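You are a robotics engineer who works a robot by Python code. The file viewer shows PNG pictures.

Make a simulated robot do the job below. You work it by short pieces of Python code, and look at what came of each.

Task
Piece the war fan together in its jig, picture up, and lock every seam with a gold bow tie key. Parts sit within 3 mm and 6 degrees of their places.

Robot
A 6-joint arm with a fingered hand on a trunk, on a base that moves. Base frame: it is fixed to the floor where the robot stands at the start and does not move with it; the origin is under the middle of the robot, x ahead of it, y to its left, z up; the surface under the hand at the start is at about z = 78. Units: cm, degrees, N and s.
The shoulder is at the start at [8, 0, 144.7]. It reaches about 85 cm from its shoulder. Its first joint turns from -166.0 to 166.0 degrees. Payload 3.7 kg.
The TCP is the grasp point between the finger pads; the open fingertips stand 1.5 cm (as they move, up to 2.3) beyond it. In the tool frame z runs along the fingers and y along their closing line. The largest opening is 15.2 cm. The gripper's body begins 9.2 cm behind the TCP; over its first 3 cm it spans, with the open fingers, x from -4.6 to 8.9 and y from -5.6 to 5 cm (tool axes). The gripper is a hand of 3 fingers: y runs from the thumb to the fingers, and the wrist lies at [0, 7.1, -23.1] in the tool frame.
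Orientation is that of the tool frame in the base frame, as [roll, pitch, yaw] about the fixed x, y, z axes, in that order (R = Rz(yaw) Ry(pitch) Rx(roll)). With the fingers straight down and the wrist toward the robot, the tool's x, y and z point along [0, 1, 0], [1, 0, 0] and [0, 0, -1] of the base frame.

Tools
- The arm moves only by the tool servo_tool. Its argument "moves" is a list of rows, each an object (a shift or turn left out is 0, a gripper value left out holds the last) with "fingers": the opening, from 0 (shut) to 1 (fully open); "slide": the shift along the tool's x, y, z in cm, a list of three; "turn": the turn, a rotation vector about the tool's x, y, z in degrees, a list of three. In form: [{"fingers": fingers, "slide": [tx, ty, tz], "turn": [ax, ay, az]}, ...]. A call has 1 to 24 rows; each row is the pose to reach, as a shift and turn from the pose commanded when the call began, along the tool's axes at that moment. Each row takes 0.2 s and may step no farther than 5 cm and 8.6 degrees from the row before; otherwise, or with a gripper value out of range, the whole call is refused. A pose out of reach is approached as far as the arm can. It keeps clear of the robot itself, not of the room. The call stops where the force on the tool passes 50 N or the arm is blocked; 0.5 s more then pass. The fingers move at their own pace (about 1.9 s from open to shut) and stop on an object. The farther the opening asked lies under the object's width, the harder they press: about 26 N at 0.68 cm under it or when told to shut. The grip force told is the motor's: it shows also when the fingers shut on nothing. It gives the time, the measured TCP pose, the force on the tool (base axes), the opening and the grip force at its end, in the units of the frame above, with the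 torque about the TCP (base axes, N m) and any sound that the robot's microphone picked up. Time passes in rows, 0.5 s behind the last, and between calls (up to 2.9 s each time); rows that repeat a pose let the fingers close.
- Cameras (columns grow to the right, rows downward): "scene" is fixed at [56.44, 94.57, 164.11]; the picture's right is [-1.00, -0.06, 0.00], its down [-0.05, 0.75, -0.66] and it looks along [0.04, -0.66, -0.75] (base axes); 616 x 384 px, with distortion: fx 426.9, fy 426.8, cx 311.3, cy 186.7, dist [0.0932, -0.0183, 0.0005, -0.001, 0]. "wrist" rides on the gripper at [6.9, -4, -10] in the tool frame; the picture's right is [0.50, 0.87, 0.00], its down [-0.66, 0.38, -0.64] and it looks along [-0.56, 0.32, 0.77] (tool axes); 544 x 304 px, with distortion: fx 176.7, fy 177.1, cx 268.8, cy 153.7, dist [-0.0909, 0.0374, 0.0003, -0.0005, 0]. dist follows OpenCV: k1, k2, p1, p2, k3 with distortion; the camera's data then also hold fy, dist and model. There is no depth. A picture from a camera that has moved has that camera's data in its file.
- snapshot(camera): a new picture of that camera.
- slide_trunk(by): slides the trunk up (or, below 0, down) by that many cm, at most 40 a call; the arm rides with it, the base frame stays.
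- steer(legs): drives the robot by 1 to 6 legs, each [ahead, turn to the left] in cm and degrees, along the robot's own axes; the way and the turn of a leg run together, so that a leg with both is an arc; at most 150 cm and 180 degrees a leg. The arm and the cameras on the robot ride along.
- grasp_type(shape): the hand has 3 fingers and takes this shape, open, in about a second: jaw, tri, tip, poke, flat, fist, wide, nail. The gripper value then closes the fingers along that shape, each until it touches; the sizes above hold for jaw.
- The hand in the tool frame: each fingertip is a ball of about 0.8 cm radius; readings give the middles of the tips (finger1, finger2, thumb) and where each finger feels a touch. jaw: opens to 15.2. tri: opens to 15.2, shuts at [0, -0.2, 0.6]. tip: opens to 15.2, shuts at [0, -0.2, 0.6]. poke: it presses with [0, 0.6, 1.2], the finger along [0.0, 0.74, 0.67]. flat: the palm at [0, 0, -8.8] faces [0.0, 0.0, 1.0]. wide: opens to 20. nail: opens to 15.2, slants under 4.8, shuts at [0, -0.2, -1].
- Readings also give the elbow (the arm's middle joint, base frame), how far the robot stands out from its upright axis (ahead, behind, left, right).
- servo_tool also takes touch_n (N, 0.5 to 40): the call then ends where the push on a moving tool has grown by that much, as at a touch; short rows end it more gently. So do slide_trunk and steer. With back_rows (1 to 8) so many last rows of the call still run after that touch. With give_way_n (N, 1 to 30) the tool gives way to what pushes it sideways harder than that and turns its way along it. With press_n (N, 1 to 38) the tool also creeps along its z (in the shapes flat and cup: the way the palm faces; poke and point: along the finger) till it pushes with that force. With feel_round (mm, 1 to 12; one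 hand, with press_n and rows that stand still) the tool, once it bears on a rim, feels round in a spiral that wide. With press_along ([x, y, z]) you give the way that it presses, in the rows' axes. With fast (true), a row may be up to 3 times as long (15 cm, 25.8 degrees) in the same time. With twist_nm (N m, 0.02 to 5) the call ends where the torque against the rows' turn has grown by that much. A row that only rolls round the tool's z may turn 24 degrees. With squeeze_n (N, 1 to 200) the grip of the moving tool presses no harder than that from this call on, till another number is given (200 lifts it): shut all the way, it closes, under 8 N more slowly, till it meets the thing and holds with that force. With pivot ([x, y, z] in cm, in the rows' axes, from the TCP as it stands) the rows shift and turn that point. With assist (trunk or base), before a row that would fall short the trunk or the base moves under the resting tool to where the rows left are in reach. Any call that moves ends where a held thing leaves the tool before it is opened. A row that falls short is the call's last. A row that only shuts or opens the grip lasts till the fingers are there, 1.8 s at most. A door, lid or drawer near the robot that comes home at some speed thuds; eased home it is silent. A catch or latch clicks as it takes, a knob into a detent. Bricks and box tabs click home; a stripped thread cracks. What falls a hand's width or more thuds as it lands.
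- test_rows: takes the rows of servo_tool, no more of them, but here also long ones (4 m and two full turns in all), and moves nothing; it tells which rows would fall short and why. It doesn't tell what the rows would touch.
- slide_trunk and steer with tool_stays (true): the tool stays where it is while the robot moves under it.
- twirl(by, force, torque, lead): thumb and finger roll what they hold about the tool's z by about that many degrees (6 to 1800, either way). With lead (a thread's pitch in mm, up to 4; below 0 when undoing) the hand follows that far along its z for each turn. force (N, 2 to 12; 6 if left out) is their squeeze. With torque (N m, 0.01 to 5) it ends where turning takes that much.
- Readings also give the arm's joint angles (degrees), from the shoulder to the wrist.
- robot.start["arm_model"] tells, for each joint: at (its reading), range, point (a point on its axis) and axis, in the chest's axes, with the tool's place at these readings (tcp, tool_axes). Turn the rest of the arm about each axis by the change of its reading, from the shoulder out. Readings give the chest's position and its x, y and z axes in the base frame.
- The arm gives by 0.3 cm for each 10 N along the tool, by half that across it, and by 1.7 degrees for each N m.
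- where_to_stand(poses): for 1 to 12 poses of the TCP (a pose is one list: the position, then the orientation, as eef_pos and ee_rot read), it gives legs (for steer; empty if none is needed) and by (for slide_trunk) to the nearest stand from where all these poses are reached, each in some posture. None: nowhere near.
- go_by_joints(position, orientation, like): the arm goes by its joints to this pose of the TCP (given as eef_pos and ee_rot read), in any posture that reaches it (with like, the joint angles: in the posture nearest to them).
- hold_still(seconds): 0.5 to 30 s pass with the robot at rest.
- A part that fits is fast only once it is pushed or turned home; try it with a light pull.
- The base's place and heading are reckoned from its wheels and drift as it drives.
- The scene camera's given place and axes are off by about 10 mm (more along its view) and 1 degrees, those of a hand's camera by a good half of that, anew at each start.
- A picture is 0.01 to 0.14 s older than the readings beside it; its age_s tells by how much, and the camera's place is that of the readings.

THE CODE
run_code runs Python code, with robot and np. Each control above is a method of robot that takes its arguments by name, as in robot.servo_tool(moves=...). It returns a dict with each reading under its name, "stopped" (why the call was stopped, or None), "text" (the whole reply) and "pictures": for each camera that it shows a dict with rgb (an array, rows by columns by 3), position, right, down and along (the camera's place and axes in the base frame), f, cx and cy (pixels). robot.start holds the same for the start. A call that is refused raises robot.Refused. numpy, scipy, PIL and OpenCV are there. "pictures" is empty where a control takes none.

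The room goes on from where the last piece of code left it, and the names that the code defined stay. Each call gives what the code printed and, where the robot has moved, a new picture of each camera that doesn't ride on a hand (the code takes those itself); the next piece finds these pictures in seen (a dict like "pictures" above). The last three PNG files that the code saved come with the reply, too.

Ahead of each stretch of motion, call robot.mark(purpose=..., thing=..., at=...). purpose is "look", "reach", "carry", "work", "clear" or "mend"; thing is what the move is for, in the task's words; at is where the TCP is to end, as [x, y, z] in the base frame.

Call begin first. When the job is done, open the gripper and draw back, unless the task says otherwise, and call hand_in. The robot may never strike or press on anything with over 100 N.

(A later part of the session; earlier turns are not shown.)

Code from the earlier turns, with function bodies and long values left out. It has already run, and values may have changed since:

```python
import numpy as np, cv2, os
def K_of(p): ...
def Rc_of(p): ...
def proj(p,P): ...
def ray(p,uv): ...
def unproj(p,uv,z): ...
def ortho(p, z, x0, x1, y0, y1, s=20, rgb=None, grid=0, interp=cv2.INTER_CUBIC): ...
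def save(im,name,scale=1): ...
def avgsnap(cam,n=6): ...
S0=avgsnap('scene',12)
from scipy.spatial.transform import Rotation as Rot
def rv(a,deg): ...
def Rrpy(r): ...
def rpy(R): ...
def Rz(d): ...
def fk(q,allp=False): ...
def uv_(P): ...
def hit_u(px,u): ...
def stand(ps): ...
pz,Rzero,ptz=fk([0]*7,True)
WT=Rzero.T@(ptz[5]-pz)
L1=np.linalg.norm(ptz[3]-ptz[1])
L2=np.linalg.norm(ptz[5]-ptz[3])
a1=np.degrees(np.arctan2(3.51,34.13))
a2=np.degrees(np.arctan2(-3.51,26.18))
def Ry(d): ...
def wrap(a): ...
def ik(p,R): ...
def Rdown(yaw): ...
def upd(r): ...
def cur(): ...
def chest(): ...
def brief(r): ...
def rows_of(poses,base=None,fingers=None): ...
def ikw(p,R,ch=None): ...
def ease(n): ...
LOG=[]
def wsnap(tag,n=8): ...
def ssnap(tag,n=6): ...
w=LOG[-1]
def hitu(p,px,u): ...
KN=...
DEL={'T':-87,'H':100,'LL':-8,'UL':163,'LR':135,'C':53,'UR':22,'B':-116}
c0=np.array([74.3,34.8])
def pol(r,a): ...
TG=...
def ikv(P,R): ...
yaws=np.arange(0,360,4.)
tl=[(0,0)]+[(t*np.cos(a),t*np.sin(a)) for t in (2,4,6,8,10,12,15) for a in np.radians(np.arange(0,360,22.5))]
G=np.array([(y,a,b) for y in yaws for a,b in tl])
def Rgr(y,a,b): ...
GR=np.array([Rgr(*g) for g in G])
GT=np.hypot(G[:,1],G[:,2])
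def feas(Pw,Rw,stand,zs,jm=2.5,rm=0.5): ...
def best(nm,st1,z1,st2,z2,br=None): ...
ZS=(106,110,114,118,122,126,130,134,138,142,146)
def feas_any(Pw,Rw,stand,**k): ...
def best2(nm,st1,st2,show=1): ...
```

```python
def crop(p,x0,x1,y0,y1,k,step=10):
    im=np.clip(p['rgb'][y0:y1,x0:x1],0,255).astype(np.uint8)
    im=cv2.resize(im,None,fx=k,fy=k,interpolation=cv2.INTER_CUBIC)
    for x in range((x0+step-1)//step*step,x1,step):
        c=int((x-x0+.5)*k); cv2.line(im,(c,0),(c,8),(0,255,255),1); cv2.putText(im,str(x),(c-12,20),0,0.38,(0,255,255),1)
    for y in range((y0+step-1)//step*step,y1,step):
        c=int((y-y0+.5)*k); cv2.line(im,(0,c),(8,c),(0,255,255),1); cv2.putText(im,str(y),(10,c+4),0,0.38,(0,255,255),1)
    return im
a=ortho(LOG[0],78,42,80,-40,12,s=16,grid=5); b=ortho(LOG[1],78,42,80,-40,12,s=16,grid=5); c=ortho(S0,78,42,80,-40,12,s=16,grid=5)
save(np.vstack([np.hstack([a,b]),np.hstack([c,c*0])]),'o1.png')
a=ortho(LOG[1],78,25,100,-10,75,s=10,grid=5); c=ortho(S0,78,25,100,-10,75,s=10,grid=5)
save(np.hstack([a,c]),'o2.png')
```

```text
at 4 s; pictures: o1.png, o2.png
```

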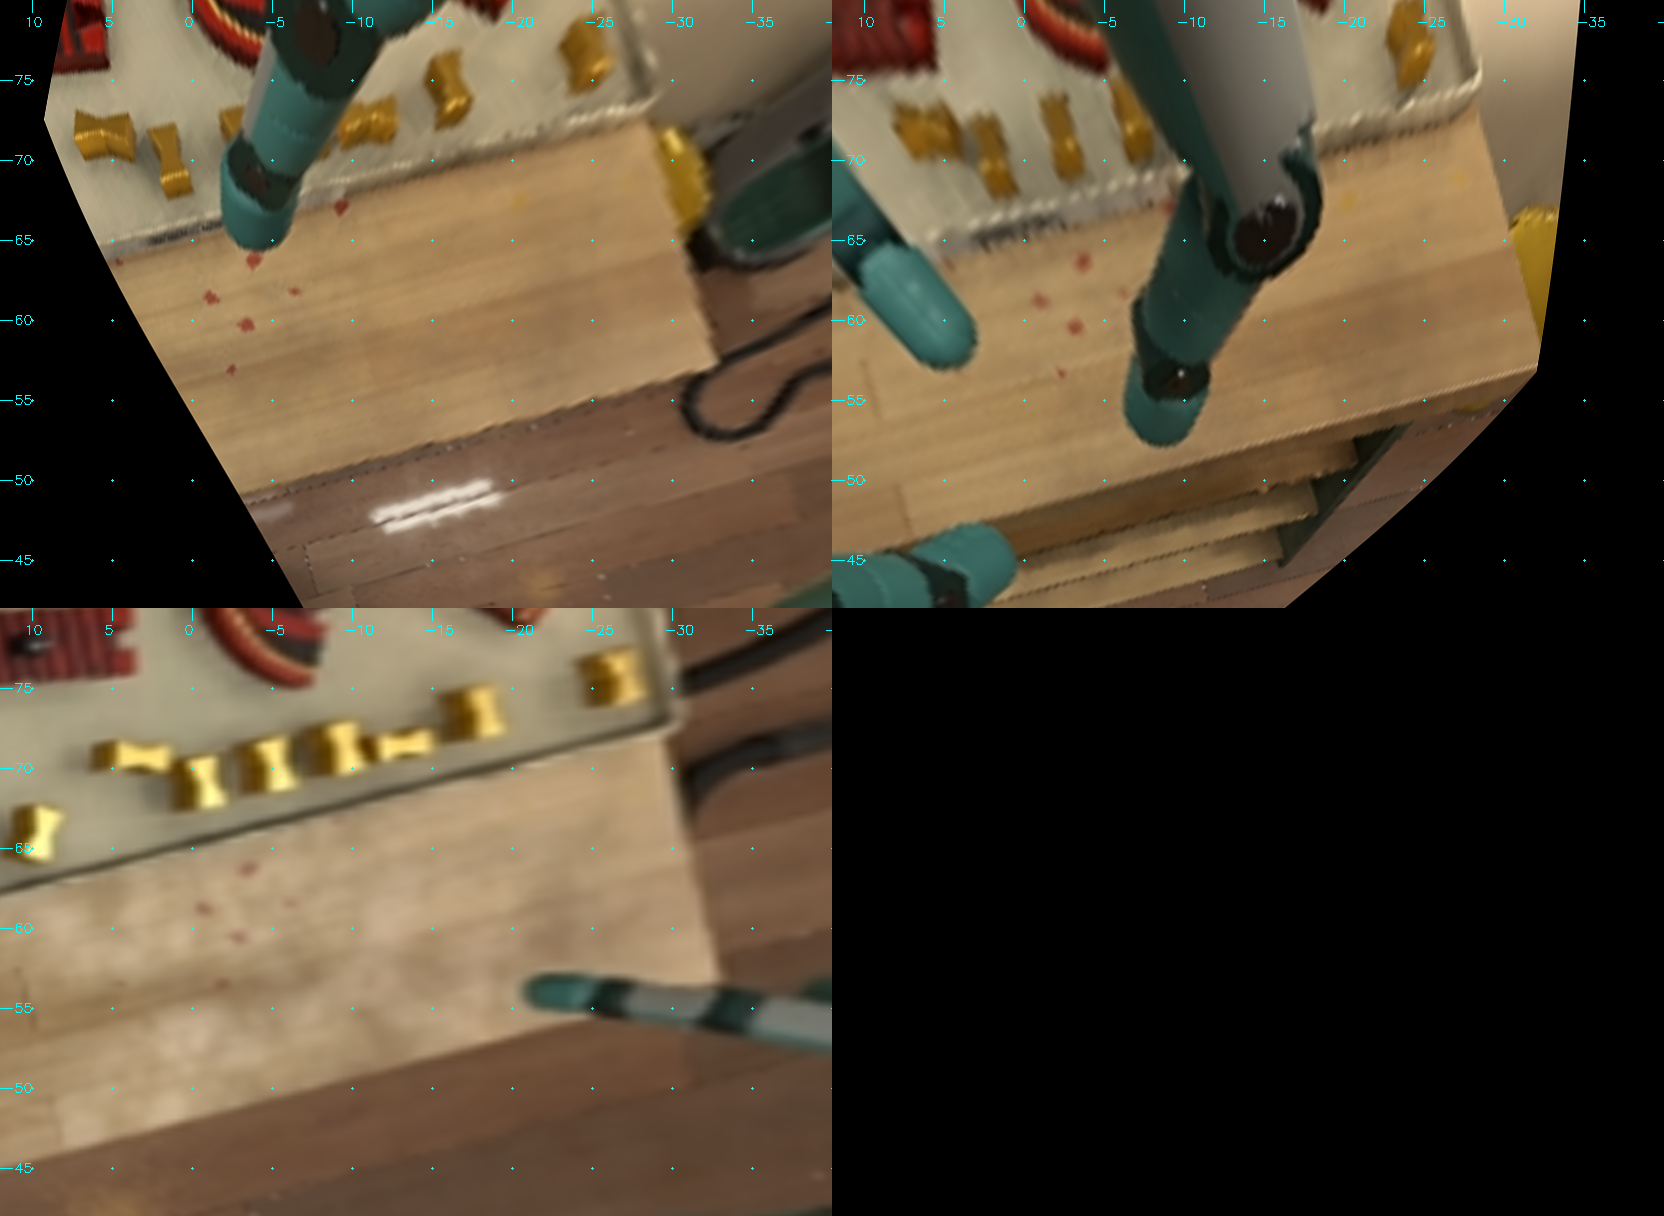

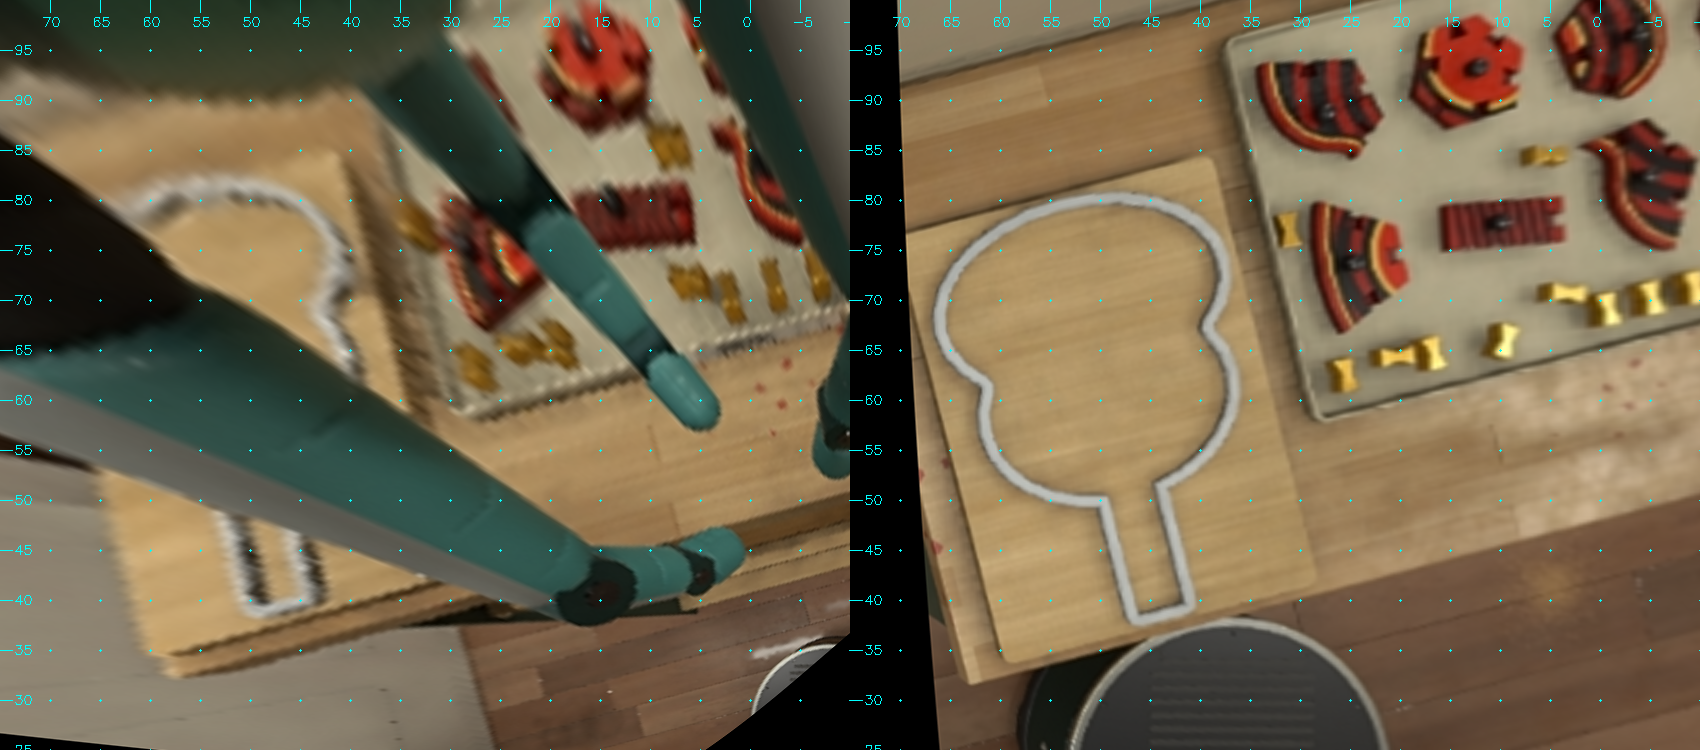

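```python
TH=14.9; RT=Rz(TH)
c0=uv_([64.2,50.9])[:2]; print(c0)
TG={'T':c0+pol(9.8,0),'UL':c0+pol(10.2,60),'UR':c0+pol(10.2,-60),'LL':c0+pol(9.3,125),'LR':c0+pol(9.3,-125),'B':c0+pol(9.8,180),'H':c0+pol(20.5,180),'C':c0}
for k in KN: print(k,uv_(KN[k]).round(1)[:2],TG[k].round(1))
DEL={'T':-86,'H':101,'LL':-7,'UL':164,'LR':136,'C':54,'UR':23,'B':-115}
def best3(nm,st1,st2,lo=-172,hi=172,**k):
    P1=uv_(list(KN[nm])+[80.8]); P2=np.r_[TG[nm],81.6]
    o1,q1=feas_any(P1,GR,st1,**k); o2,q2=feas_any(P2,Rz(DEL[nm])@GR,st2,**k)
    bst=None
    for a in range(len(ZS)):
        for b in range(len(ZS)):
            ok=o1[a]&o2[b]&(np.abs(q1[a]-q2[b])<200)&(q1[a]>lo)&(q1[a]<hi)&(q2[b]>lo)&(q2[b]<hi)
            if ok.any():
                i=np.where(ok)[0]; i=i[np.argmin(GT[i])]
                c=GT[i]+0.1*abs(ZS[a]-ZS[b])
                if bst is None or c<bst[0]: bst=(c,'t%d z%d>%d j7 %d>%d g%s'%(round(GT[i]),ZS[a],ZS[b],q1[a,i],q2[b,i],G[i].round()))
    return bst[1] if bst else None
for s1 in ((22.7,-14,-15),(22.7,-18,-15),(22.7,-22,0),(22.7,-28,0),(22.7,-34,0)):
    print(s1,'UR',best3('UR',s1,s1,hi=0))
    for s2 in ((22.7,8,0),(22.7,8,35),(22.7,12,35)):
        print('   B',s2,best3('B',s1,s2,hi=40),'|',best3('B',s1,s2,lo=-100))
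for s2 in ((22.7,4,0),(22.7,8,0),(22.7,12,0),(22.7,8,25)):
    print(s2)
    for nm in ('T','H','LR','LL','UL','C','UR'): print('   ',nm,best3(nm,s2,s2,lo=30))
```

```text
[75.12940346 32.68061712]
T [77.7  6. ] [84.9 32.7]
H [77.7 -8.9] [54.6 32.7]
LL [ 78.5 -24. ] [69.8 40.3]
UL [ 77.3 -41.1] [80.2 41.5]
LR [92.7  4.7] [69.8 25.1]
C [ 93.1 -10.7] [75.1 32.7]
UR [ 92.3 -26.6] [80.2 23.8]
B [ 91.9 -40.4] [65.3 32.7]
(22.7, -14, -15) UR t0 z106>106 j7 -152>-124 g[232.   0.   0.]
   B (22.7, 8, 0) None | t6 z106>138 j7 117>-57 g[304.   4.   4.]
   B (22.7, 8, 35) None | t0 z110>142 j7 151>-30 g[272.   0.   0.]
   B (22.7, 12, 35) None | t2 z110>142 j7 137>-47 g[284.   2.   1.]
(22.7, -18, -15) UR t2 z106>106 j7 -168>-138 g[252.   1.  -2.]
   B (22.7, 8, 0) t10 z110>142 j7 -128>37 g[204.  -7.  -7.] | t0 z110>142 j7 129>-44 g[296.   0.   0.]
   B (22.7, 8, 35) t10 z106>142 j7 -121>39 g[196.  -7.  -7.] | t0 z118>142 j7 153>-30 g[272.   0.   0.]
   B (22.7, 12, 35) t6 z110>146 j7 -157>0 g[232.  -6.  -2.] | t0 z114>142 j7 141>-48 g[284.   0.   0.]
(22.7, -22, 0) UR t4 z118>106 j7 -168>-140 g[256.   3.  -3.]
   B (22.7, 8, 0) t4 z110>142 j7 -126>31 g[204.  -4.  -2.] | t0 z110>138 j7 124>-59 g[304.   0.   0.]
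   B (22.7, 8, 35) t2 z110>142 j7 -117>32 g[196.  -1.  -2.] | t0 z122>142 j7 153>-30 g[272.   0.   0.]
   B (22.7, 12, 35) t6 z114>146 j7 -155>0 g[232.  -6.  -2.] | t0 z118>142 j7 141>-48 g[284.   0.   0.]
(22.7, -28, 0) UR None
   B (22.7, 8, 0) t2 z110>142 j7 -114>36 g[196.  -2.   0.] | t0 z118>138 j7 126>-59 g[304.   0.   0.]
   B (22.7, 8, 35) t0 z110>142 j7 -114>31 g[196.   0.   0.] | t0 z126>142 j7 159>-30 g[272.   0.   0.]
   B (22.7, 12, 35) t4 z106>146 j7 -117>25 g[196.  -4.   0.] | t0 z118>138 j7 126>-71 g[304.   0.   0.]
(22.7, -34, 0) UR None
   B (22.7, 8, 0) t2 z114>142 j7 -110>32 g[200.  -2.   1.] | t0 z118>134 j7 116>-79 g[320.   0.   0.]
   B (22.7, 8, 35) t0 z114>142 j7 -106>31 g[196.   0.   0.] | t0 z122>138 j7 130>-66 g[304.   0.   0.]
   B (22.7, 12, 35) t4 z110>146 j7 -110>25 g[196.  -4.   0.] | t0 z122>138 j7 120>-78 g[312.   0.   0.]
(22.7, 4, 0)
    T t0 z134>130 j7 55>166 g[32.  0.  0.]
    H t0 z122>122 j7 166>139 g[268.   0.   0.]
    LR t0 z126>138 j7 166>56 g[280.   0.   0.]
    LL t0 z118>118 j7 91>168 g[332.   0.   0.]
    UL t8 z106>106 j7 168>89 g[236.   0.   8.]
    C t0 z110>110 j7 154>155 g[280.   0.   0.]
    UR t8 z106>114 j7 135>168 g[280.   6.   6.]
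(22.7, 8, 0)
    T t2 z134>134 j7 53>166 g[28.  2.  0.]
    H t0 z122>122 j7 166>139 g[264.   0.   0.]
    LR t0 z126>142 j7 166>50 g[276.   0.   0.]
    LL t0 z114>114 j7 87>167 g[332.   0.   0.]
    UL t4 z106>106 j7 165>88 g[236.   3.   3.]
    C t0 z114>114 j7 166>164 g[264.   0.   0.]
    UR t15 z110>118 j7 128>167 g[276.  14.   6.]
(22.7, 12, 0)
    T t0 z134>134 j7 49>162 g[28.  0.  0.]
    H t0 z126>126 j7 168>136 g[256.   0.   0.]
    LR t0 z126>142 j7 166>51 g[272.   0.   0.]
    LL t2 z106>118 j7 89>166 g[328.   1.   2.]
    UL t10 z106>110 j7 165>88 g[232.  10.   0.]
    C t0 z110>114 j7 152>155 g[272.   0.   0.]
    UR None
(22.7, 8, 25)
    T t2 z134>134 j7 53>166 g[24. -1. -1.]
    H t0 z126>126 j7 165>133 g[260.   0.   0.]
    LR t0 z122>142 j7 163>47 g[276.   0.   0.]
    LL t2 z106>118 j7 89>166 g[328.   0.   2.]
    UL t10 z106>110 j7 167>88 g[232.   9.   4.]
    C t0 z106>114 j7 164>161 g[264.   0.   0.]
    UR None
at 4 s; pictures: none, as the robot has not moved
```

```python
def xy_(u,v,z=0): return RT@np.array([u,v,z])
def Rb(yaw,a=0,b=0): return Rgr(yaw+TH,a,b)   # yaw in bench axes
p,_=cur(); tgt=xy_(22.5,-15)[:2]+(Rz(0)@p)[:2]
robot.mark(purpose='reach',thing='upper right piece of the war fan',at=[float(tgt[0]),float(tgt[1]),92.3])
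r=upd(robot.steer(legs=[[13.8,-37.6],[13.8,37.6]])); print(r['text'])
w=wsnap('S1arr'); s=ssnap('S1arr'); save(w['rgb'],'w.png',3)
print(uv_(r['robot x, y, heading'][:2]))
```

```text
time: 8.3
eef_pos: [70.94, -14.8, 92.37]
ee_rot: [179.8, 0.0, -169.5]
wrist_force: [1.1, 0.6, 0.8]
torque: [0.0, -0.02, -0.01]
gripper_width: 5.95
grip_force: 0.0
shape: jaw
fingertips: [[3.31, 1.92, 0.51], [-3.3, 1.87, 0.56], [0.07, -3.88, 0.62]]
joint angles: [-0.7, 11.1, 0.0, 94.2, -39.4, -95.9, -107.0]
elbow: [43.55, -8.49, 111.81]
trunk travel left (down, up): [-80.7, 3.3]
robot x, y, heading: [25.64, -9.03, 0.6]
stands out: [51.7, 26.8, 30.4, 30.4]
chest position: [25.47, -8.73, 144.68]
chest axes: [[1.0, 0.008, 0.0006], [-0.008, 1.0, 0.0001], [-0.0006, -0.0001, 1.0]]
[ 22.45597355 -15.31926081   0.        ]
at 8 s; pictures: scene, w.png
```

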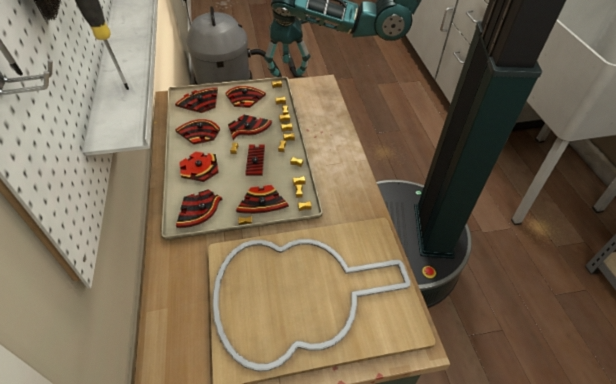

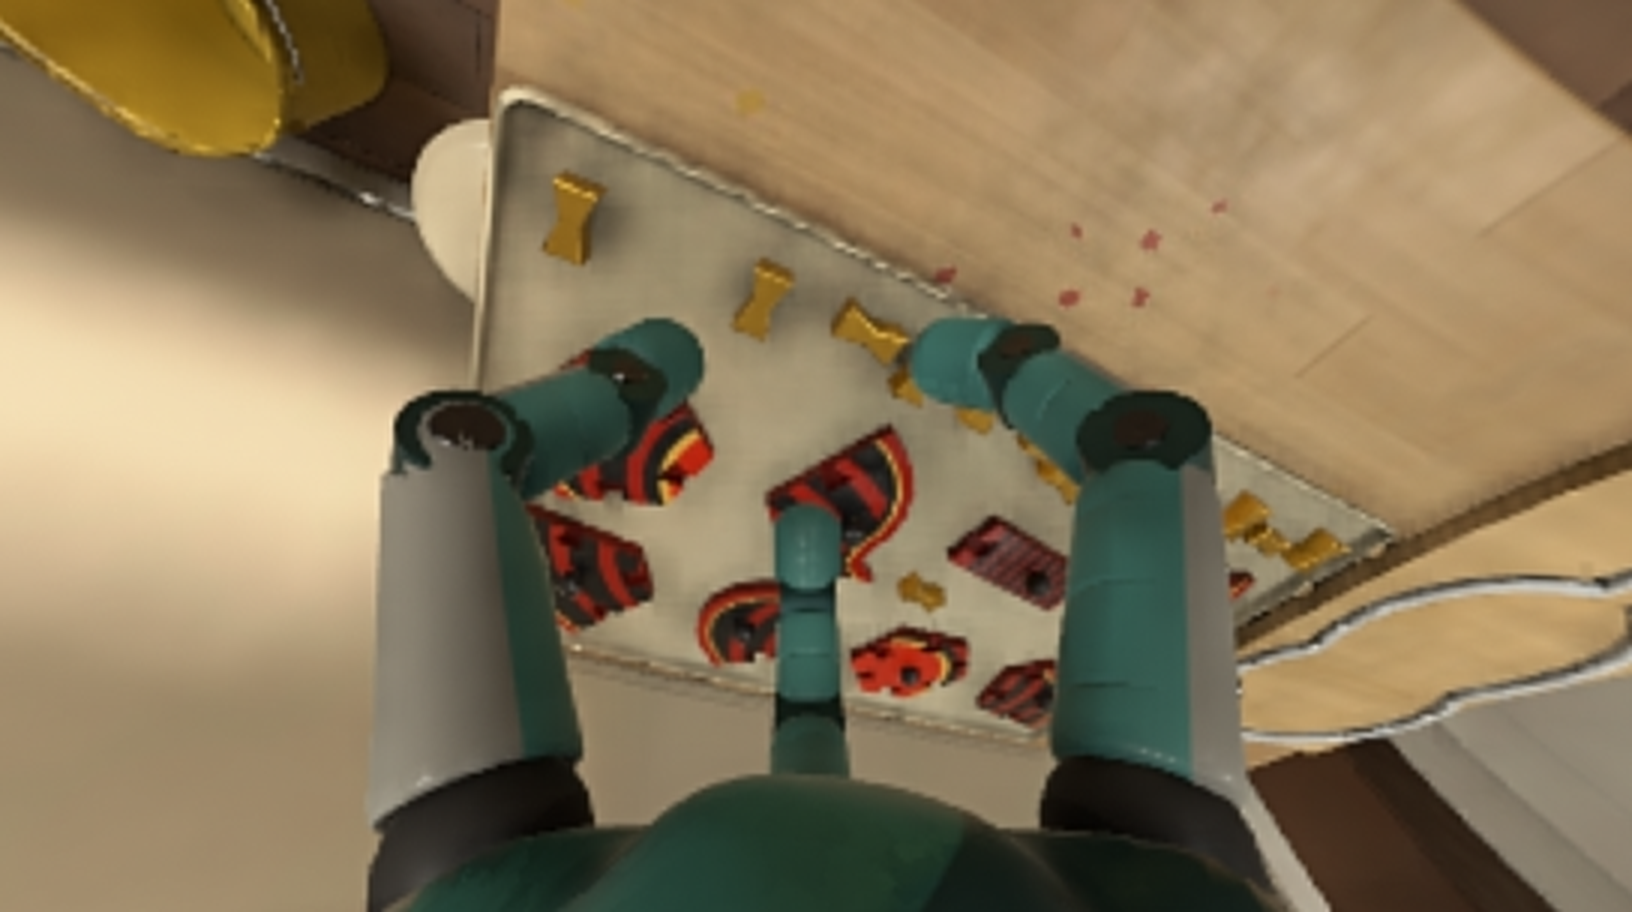

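```python
from scipy.spatial.transform import Slerp
from scipy.interpolate import PchipInterpolator, CubicSpline
def decomp(R):
    """R = Rz(yaw)·Rdown(0)·Rot(a,b): returns yaw(base),a,b"""
    z=R[:,2]; ax=np.cross([0,0,-1.],z); s=np.linalg.norm(ax)
    T=Rot.from_rotvec(ax/s*np.arcsin(min(1,s))).as_matrix() if s>1e-9 else np.eye(3)
    Rv=T.T@R; yaw=np.degrees(np.arctan2(Rv[1,0],Rv[0,0]))
    ab=np.degrees(Rot.from_matrix(Rdown(yaw).T@R).as_rotvec())
    return yaw,ab[0],ab[1]
def state6():
    p,R=cur(); y,a,b=decomp(R); return np.r_[p,y,a,b]
def pose6(s): return np.array(s[:3]),Rgr(*s[3:6])
def plan(wps,vmax=4.0,wmax=7.6,acc=0.42,start=None,nmin=2):
    """wps: list of 6-vectors (x,y,z,yaw,a,b), yaw continuous from the start's. smooth path, trapezoid timing."""
    W=np.array([state6() if start is None else start]+[np.array(w,float) for w in wps])
    def cost(D): return np.maximum(np.linalg.norm(D[:,:3],axis=1)/vmax,np.linalg.norm(D[:,3:6],axis=1)/wmax)
    c=np.r_[0,np.cumsum(np.maximum(cost(np.diff(W,axis=0)),1e-4))]
    f=PchipInterpolator(c,W,axis=0); tt=np.linspace(0,c[-1],600); D=f(tt)
    cc=np.r_[0,np.cumsum(cost(np.diff(D,axis=0)))]; L=cc[-1]
    n=nmin
    while True:
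        k=np.arange(1,n+1); v=np.minimum(1,np.minimum(k,n+1-k)*acc*0.8)
        if v.sum()>=L: break
        n+=1
    s=np.cumsum(v)/v.sum()*L
    return f(np.interp(s,cc,tt))
def check(path,ch=None,verbose=True):
    c,Rc=chest() if ch is None else ch
    out=[]
    for s in path:
        p,R=pose6(s); q,m,ez=ikv(Rc.T@(p-c),(Rc.T@R)[None]); out.append(np.r_[q[0],m[0],ez[0]+c[2]])
    o=np.array(out)
    if verbose: print('n',len(path),'reach margin %.1f'%o[:,7].min(),'j6 min %.1f'%o[:,5].min(),'j7 %.0f..%.0f (max abs %.0f)'%(o[0,6],o[-1,6],np.abs(o[:,6]).max()),'elbow z %.1f'%o[:,8].min(),'j2max %.0f j4 %.0f..%.0f'%(o[:,1].max(),o[:,3].min(),o[:,3].max()))
    return o
def near_yaw(y,ref): return ref+wrap(y-ref)
CMD={'pose':None}
def base_pose():
    return CMD['pose'] if CMD['pose'] is not None else cur()
def run(path,fingers=None,**k):
    r=None
    if fingers is not None and not hasattr(fingers,'__len__'): fingers=[fingers]*len(path)
    nch=int(np.ceil(len(path)/24)); idx=np.array_split(np.arange(len(path)),nch)
    for ii in idx:
        poses=[pose6(path[i]) for i in ii]
        rows=rows_of(poses,base=base_pose(),fingers=None if fingers is None else [fingers[i] for i in ii])
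        r=upd(robot.servo_tool(moves=rows,**k))
        CMD['pose']=poses[-1] if r['stopped'] is None else None
        if r['stopped'] is not None: break
    brief(r); return r
def cmd6():
    p,R=base_pose(); y,a,b=decomp(R); return np.r_[p,y,a,b]
s0=state6(); print(s0)
P=xy_(86.5,-26.5,90.5)
path=plan([np.r_[P,near_yaw(245+TH,s0[3]),0,0]])
check(path)
c,Rc=chest()
for z in (135,125,118,112): check(path[-1:],(np.r_[c[:2],z],Rc))
print(robot.test_rows(moves=rows_of([pose6(s) for s in path]))['text'])
```

```text
[ 7.09400000e+01 -1.48000000e+01  9.23700000e+01 -1.69500000e+02
 -2.00000000e-01  1.97158396e-18]
n 12 reach margin 1.5 j6 min -94.5 j7 -108..-154 (max abs 154) elbow z 112.0 j2max 41 j4 39..93
n 1 reach margin 5.9 j6 min -65.8 j7 -161..-161 (max abs 161) elbow z 110.6 j2max 39 j4 65..65
n 1 reach margin 9.0 j6 min -82.9 j7 -165..-165 (max abs 165) elbow z 102.9 j2max 44 j4 77..77
n 1 reach margin 10.1 j6 min -92.7 j7 -167..-167 (max abs 167) elbow z 98.8 j2max 50 j4 81..81
n 1 reach margin 10.3 j6 min -99.7 j7 -168..-168 (max abs 168) elbow z 96.2 j2max 57 j4 82..82
every row is in reach
fingertips at the last pose, as now bent (base frame): [[88.0, -6.2, 89.8], [89.1, 0.3, 89.8], [94.3, -4.0, 89.8]]
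at 8 s; pictures: scene
```

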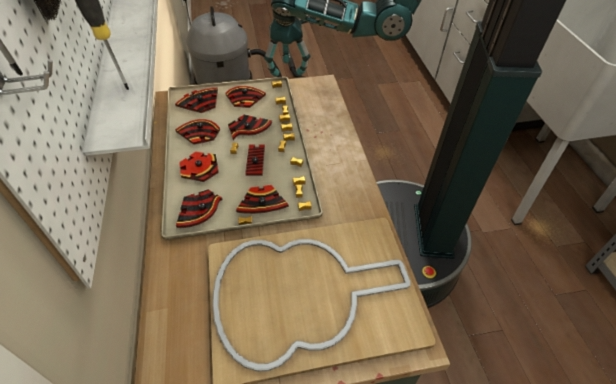

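```python
robot.mark(purpose='reach',thing='upper right piece of the war fan',at=[96.0,-2.0,80.8])
r=run(path)
w1=wsnap('UR far')
r=upd(robot.slide_trunk(by=-32.5,tool_stays=True)); CMD['pose']=None; print(r['text'])
w=wsnap('UR far2'); s=ssnap('UR far2'); save(w['rgb'],'w.png',3)
save(ortho(w,79.2,70,110,-30,35,s=26,grid=5),'o1.png')
```

```text
{'stopped': None, 'time': 11.1, 'eef_pos': [90.46, -3.39, 90.41], 'ee_rot': [179.8, 0.0, -100.1], 'wrist_force': [0.9, -1.2, 0.1], 'torque': [0.02, 0.01, 0.03], 'gripper_width': 5.95, 'grip_force': 0.1, 'joint angles': [-7.0, 41.4, 0.0, 38.7, -16.5, -42.9, -154.2]}
time: 16.2
eef_pos: [90.49, -3.24, 90.43]
ee_rot: [179.8, 0.1, -100.2]
wrist_force: [0.7, 0.0, 0.2]
torque: [0.03, 0.01, 0.02]
gripper_width: 5.95
grip_force: 0.1
shape: jaw
fingertips: [[3.31, 1.92, 0.51], [-3.3, 1.87, 0.56], [0.07, -3.88, 0.62]]
joint angles: [-7.0, 56.3, 0.0, 82.0, -11.3, -99.6, -168.2]
elbow: [63.72, -4.71, 96.28]
trunk travel left (down, up): [-48.2, 35.8]
robot x, y, heading: [25.64, -9.03, 0.5]
stands out: [72.7, 26.8, 30.4, 30.4]
chest position: [25.58, -8.64, 112.45]
chest axes: [[1.0, 0.0076, -0.0001], [-0.0076, 1.0, 0.0], [0.0001, 0.0, 1.0]]
at 16 s; pictures: scene, w.png, o1.png
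```

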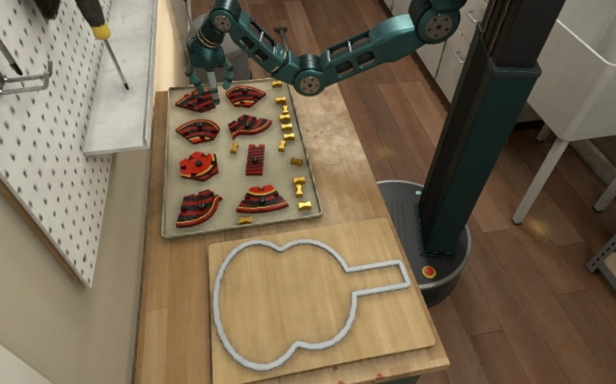

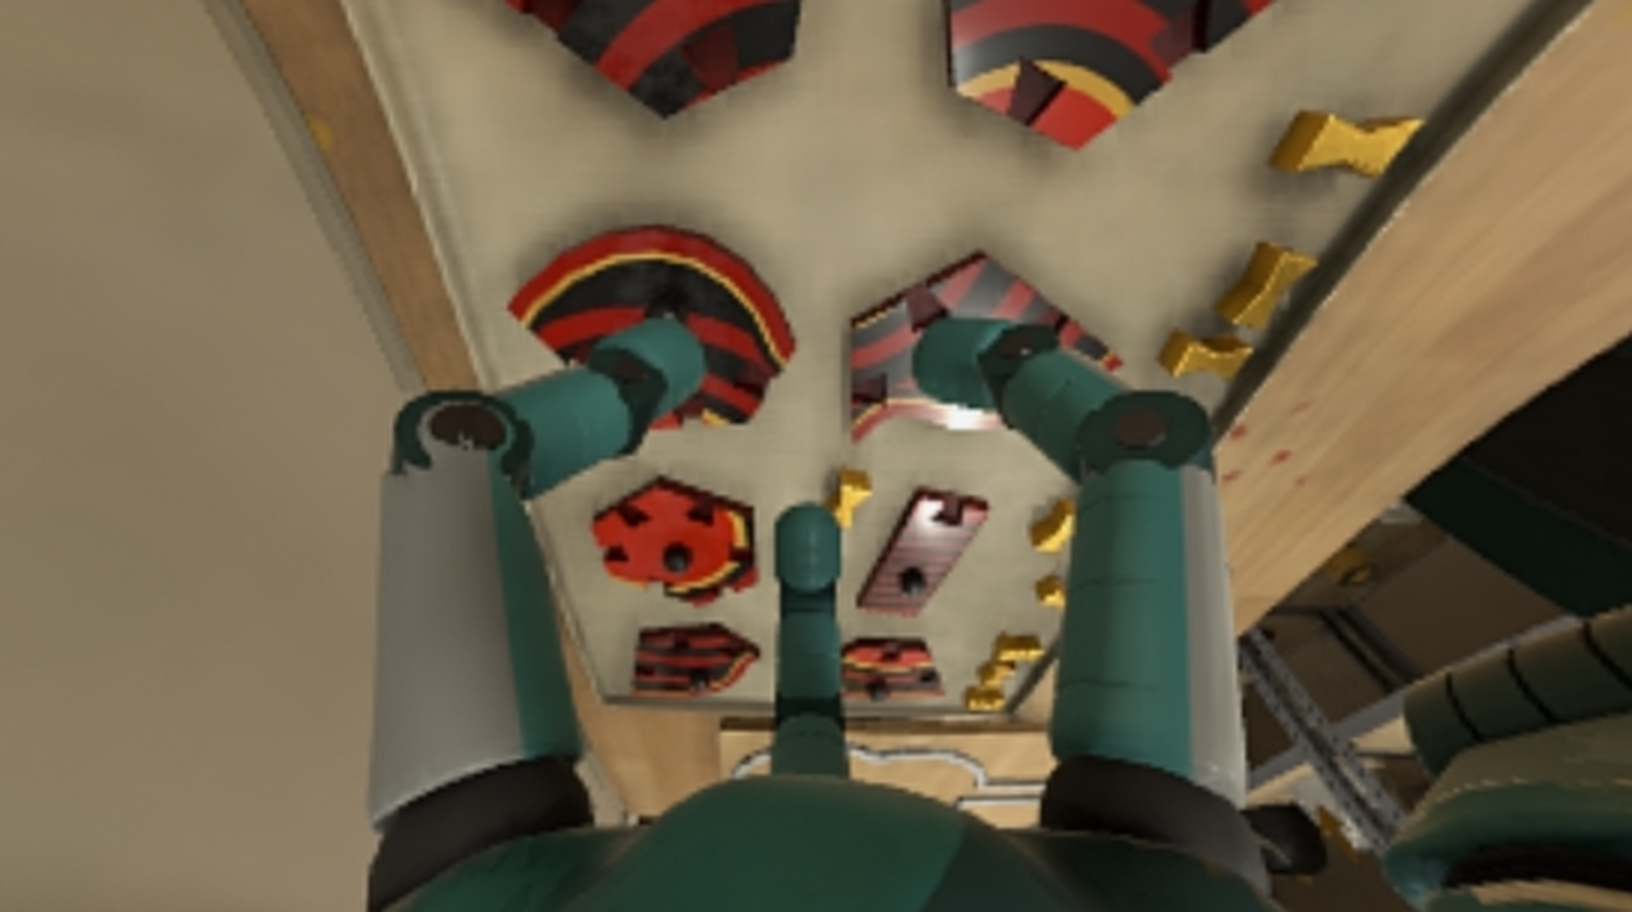

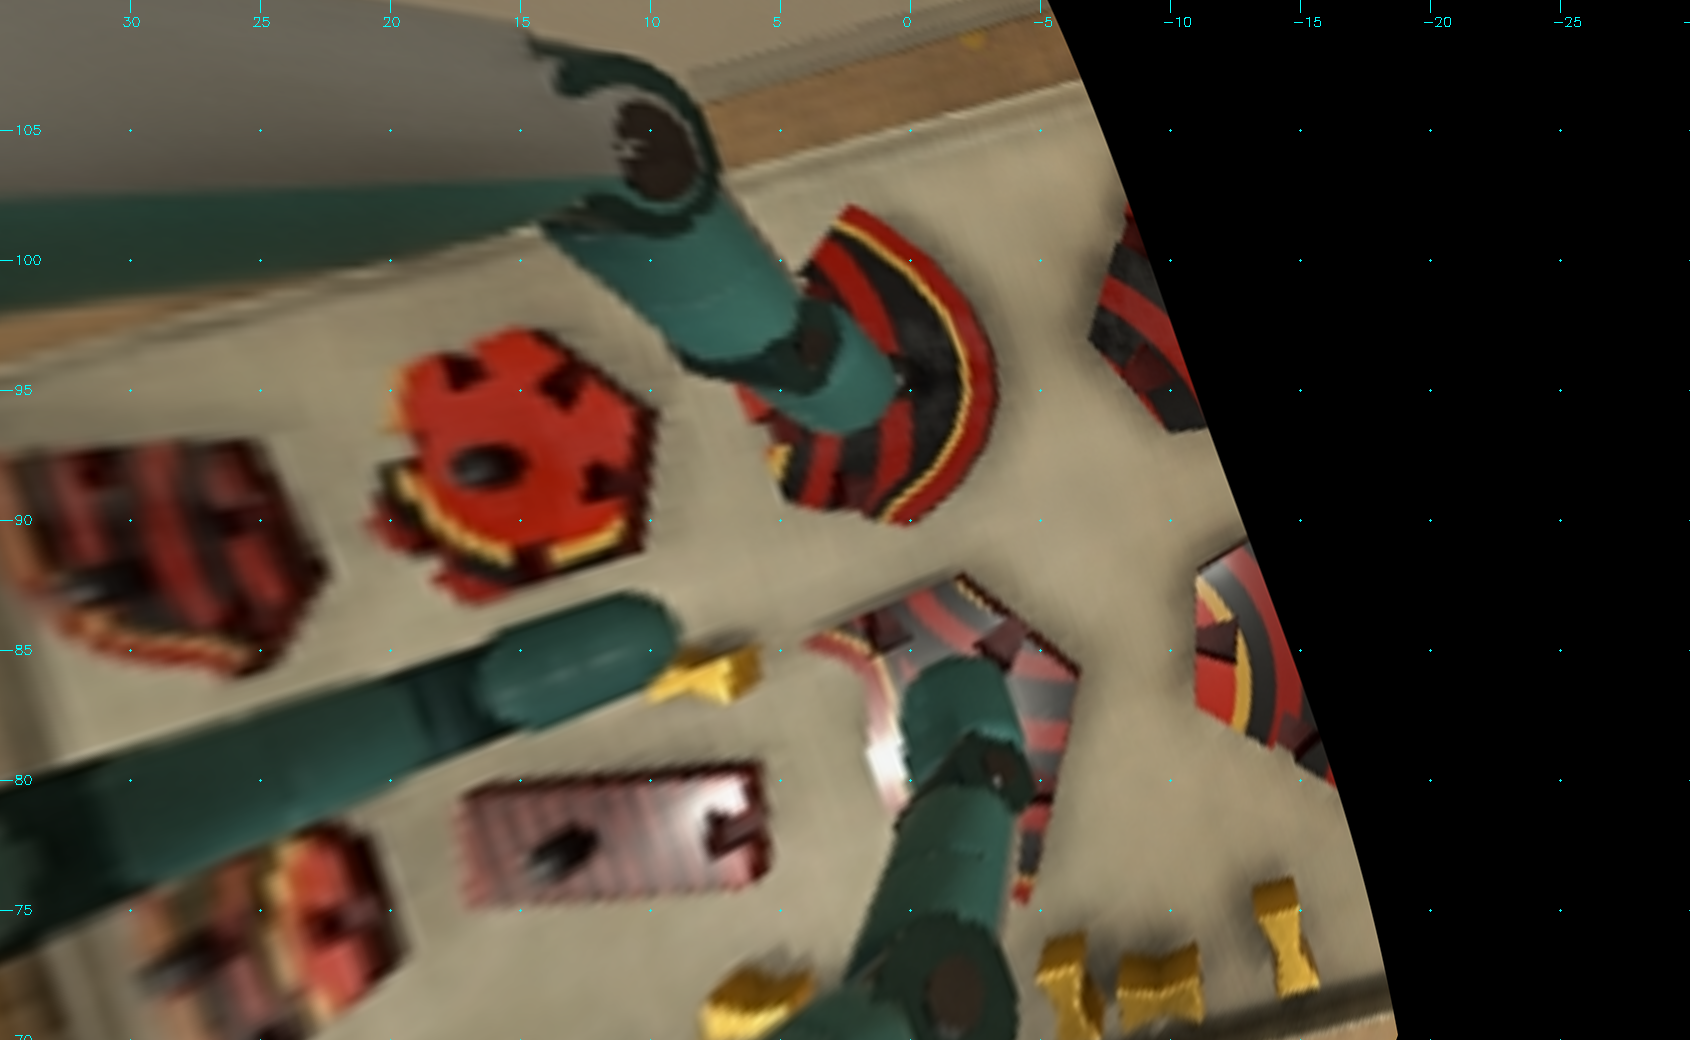

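```python
s0=state6()
path=plan([np.r_[95.6,-0.5,85.0,s0[3],0,0]])
check(path)
r=run(path,fingers=np.linspace(0.39,0.28,len(path)))
w=wsnap('UR hover',12); s=ssnap('UR hover'); save(w['rgb'],'w.png',3)
save(ortho(w,79.2,80,108,-12,25,s=40,grid=5),'o1.png')
print(r['fingertips'])
```

```text
n 4 reach margin 4.7 j6 min -96.5 j7 -167..-163 (max abs 167) elbow z 96.5 j2max 60 j4 59..79
{'stopped': None, 'time': 17.5, 'eef_pos': [95.54, -0.55, 84.95], 'ee_rot': [179.9, 0.1, -100.1], 'wrist_force': [-0.3, -0.3, 0.1], 'torque': [0.03, 0.01, -0.02], 'gripper_width': 4.13, 'grip_force': 0.0, 'joint angles': [-9.2, 59.7, 0.0, 59.7, -12.7, -81.5, -162.7]}
[[1.95, 1.23, 0.36], [-2.06, 1.19, 0.45], [0.0, -2.57, 0.49]]
at 17 s; pictures: scene, w.png, o1.png
```

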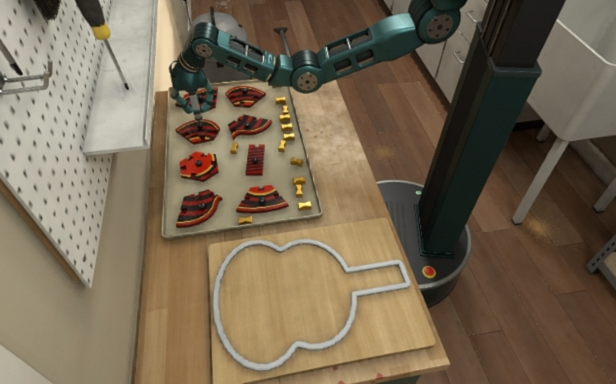

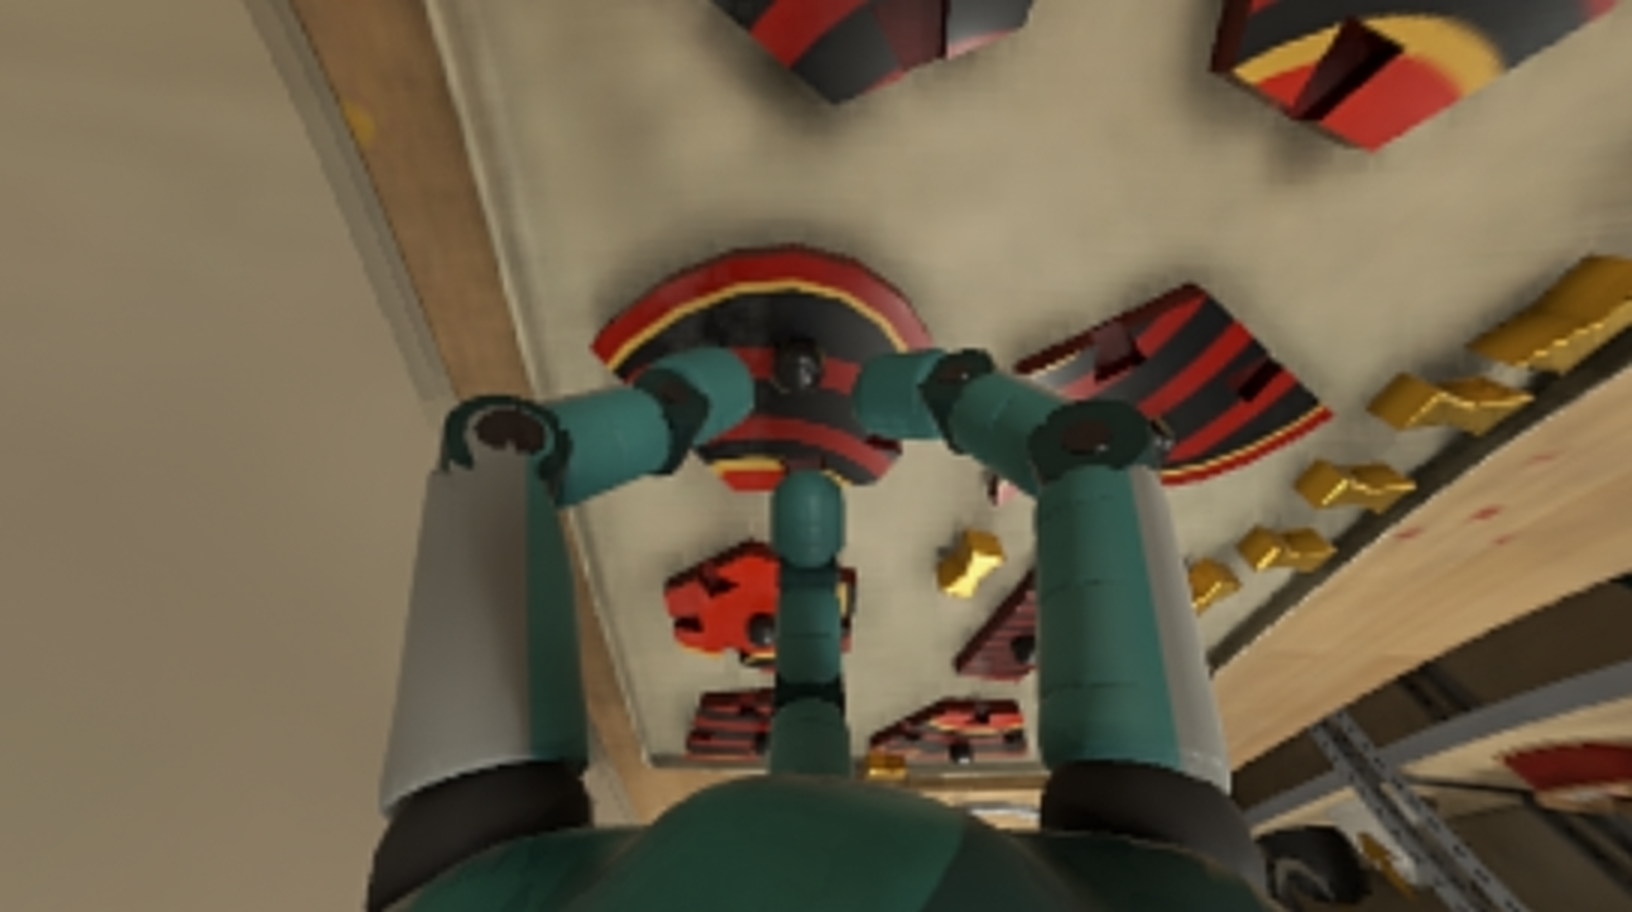

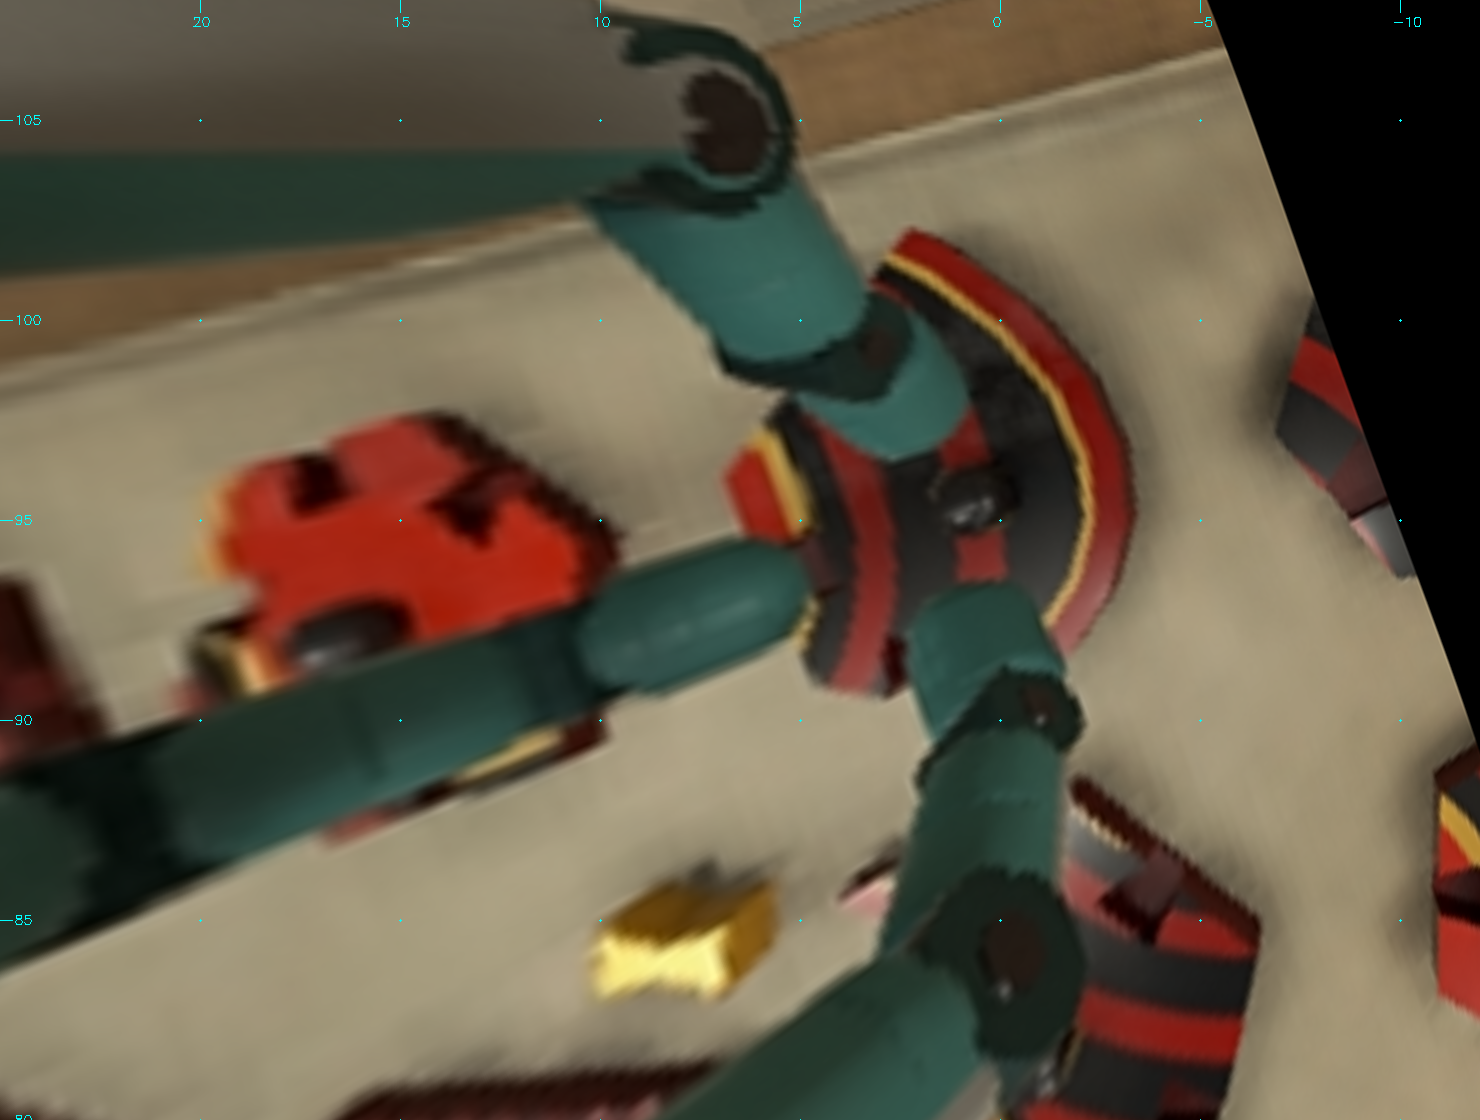

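```python
for i,p in enumerate(LOG): print(i,p['tag'],np.round(p['position'],2),p['state']['eef_pos'],p['state']['ee_rot'])
# is the picture's camera pose consistent with the readings?
CP=np.array([6.9,-4,-10.])
for p in LOG:
    R=Rrpy(p['state']['ee_rot']); t=np.array(p['state']['eef_pos'])
    print(np.round(R.T@(p['position']-t),3),np.round((Rc_of(p)@R).ravel(),4))
save(crop(LOG[5],185,325,70,175,11),'c1.png')
save(crop(LOG[4],160,300,65,215,8),'c2.png')
```

```text
0 start [ 48.52  -4.47 102.26] [52.29, -11.41, 92.25] [180.0, 0.0, 90.0]
1 under [ 39.33 -11.52 102.09] [45.35, -6.41, 92.31] [179.7, -0.1, -169.8]
2 S1arr [ 64.85 -19.86 102.4 ] [70.94, -14.8, 92.37] [179.8, 0.0, -169.5]
3 UR far [ 93.31 -10.77 100.32] [90.46, -3.39, 90.41] [179.8, 0.0, -100.1]
4 UR far2 [ 93.09 -10.71 100.4 ] [90.49, -3.24, 90.43] [179.8, 0.1, -100.2]
5 UR hover [98.3  -7.97 94.94] [95.54, -0.55, 84.95] [179.9, 0.1, -100.1]
[  6.94  -3.77 -10.01] [ 5.001e-01  8.659e-01  8.000e-04 -6.629e-01  3.834e-01 -6.431e-01
 -5.572e-01  3.212e-01  7.658e-01]
[ 6.847 -3.912 -9.789] [ 0.499   0.8666  0.0041 -0.6621  0.3843 -0.6434 -0.5591  0.3183  0.7655]
[  6.91   -3.83  -10.043] [ 4.999e-01  8.661e-01 -5.000e-04 -6.630e-01  3.823e-01 -6.436e-01
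 -5.572e-01  3.220e-01  7.654e-01]
[ 6.766 -4.065 -9.924] [ 4.999e-01  8.661e-01 -5.000e-04 -6.643e-01  3.830e-01 -6.419e-01
 -5.557e-01  3.212e-01  7.668e-01]
[ 6.874 -3.847 -9.996] [ 4.996e-01  8.663e-01  6.000e-04 -6.635e-01  3.831e-01 -6.426e-01
 -5.569e-01  3.206e-01  7.662e-01]
[  6.804  -4.001 -10.009] [ 0.4994  0.8664 -0.0014 -0.6649  0.3823 -0.6418 -0.5555  0.3214  0.7669]
at 17 s; pictures: c1.png, c2.png
```

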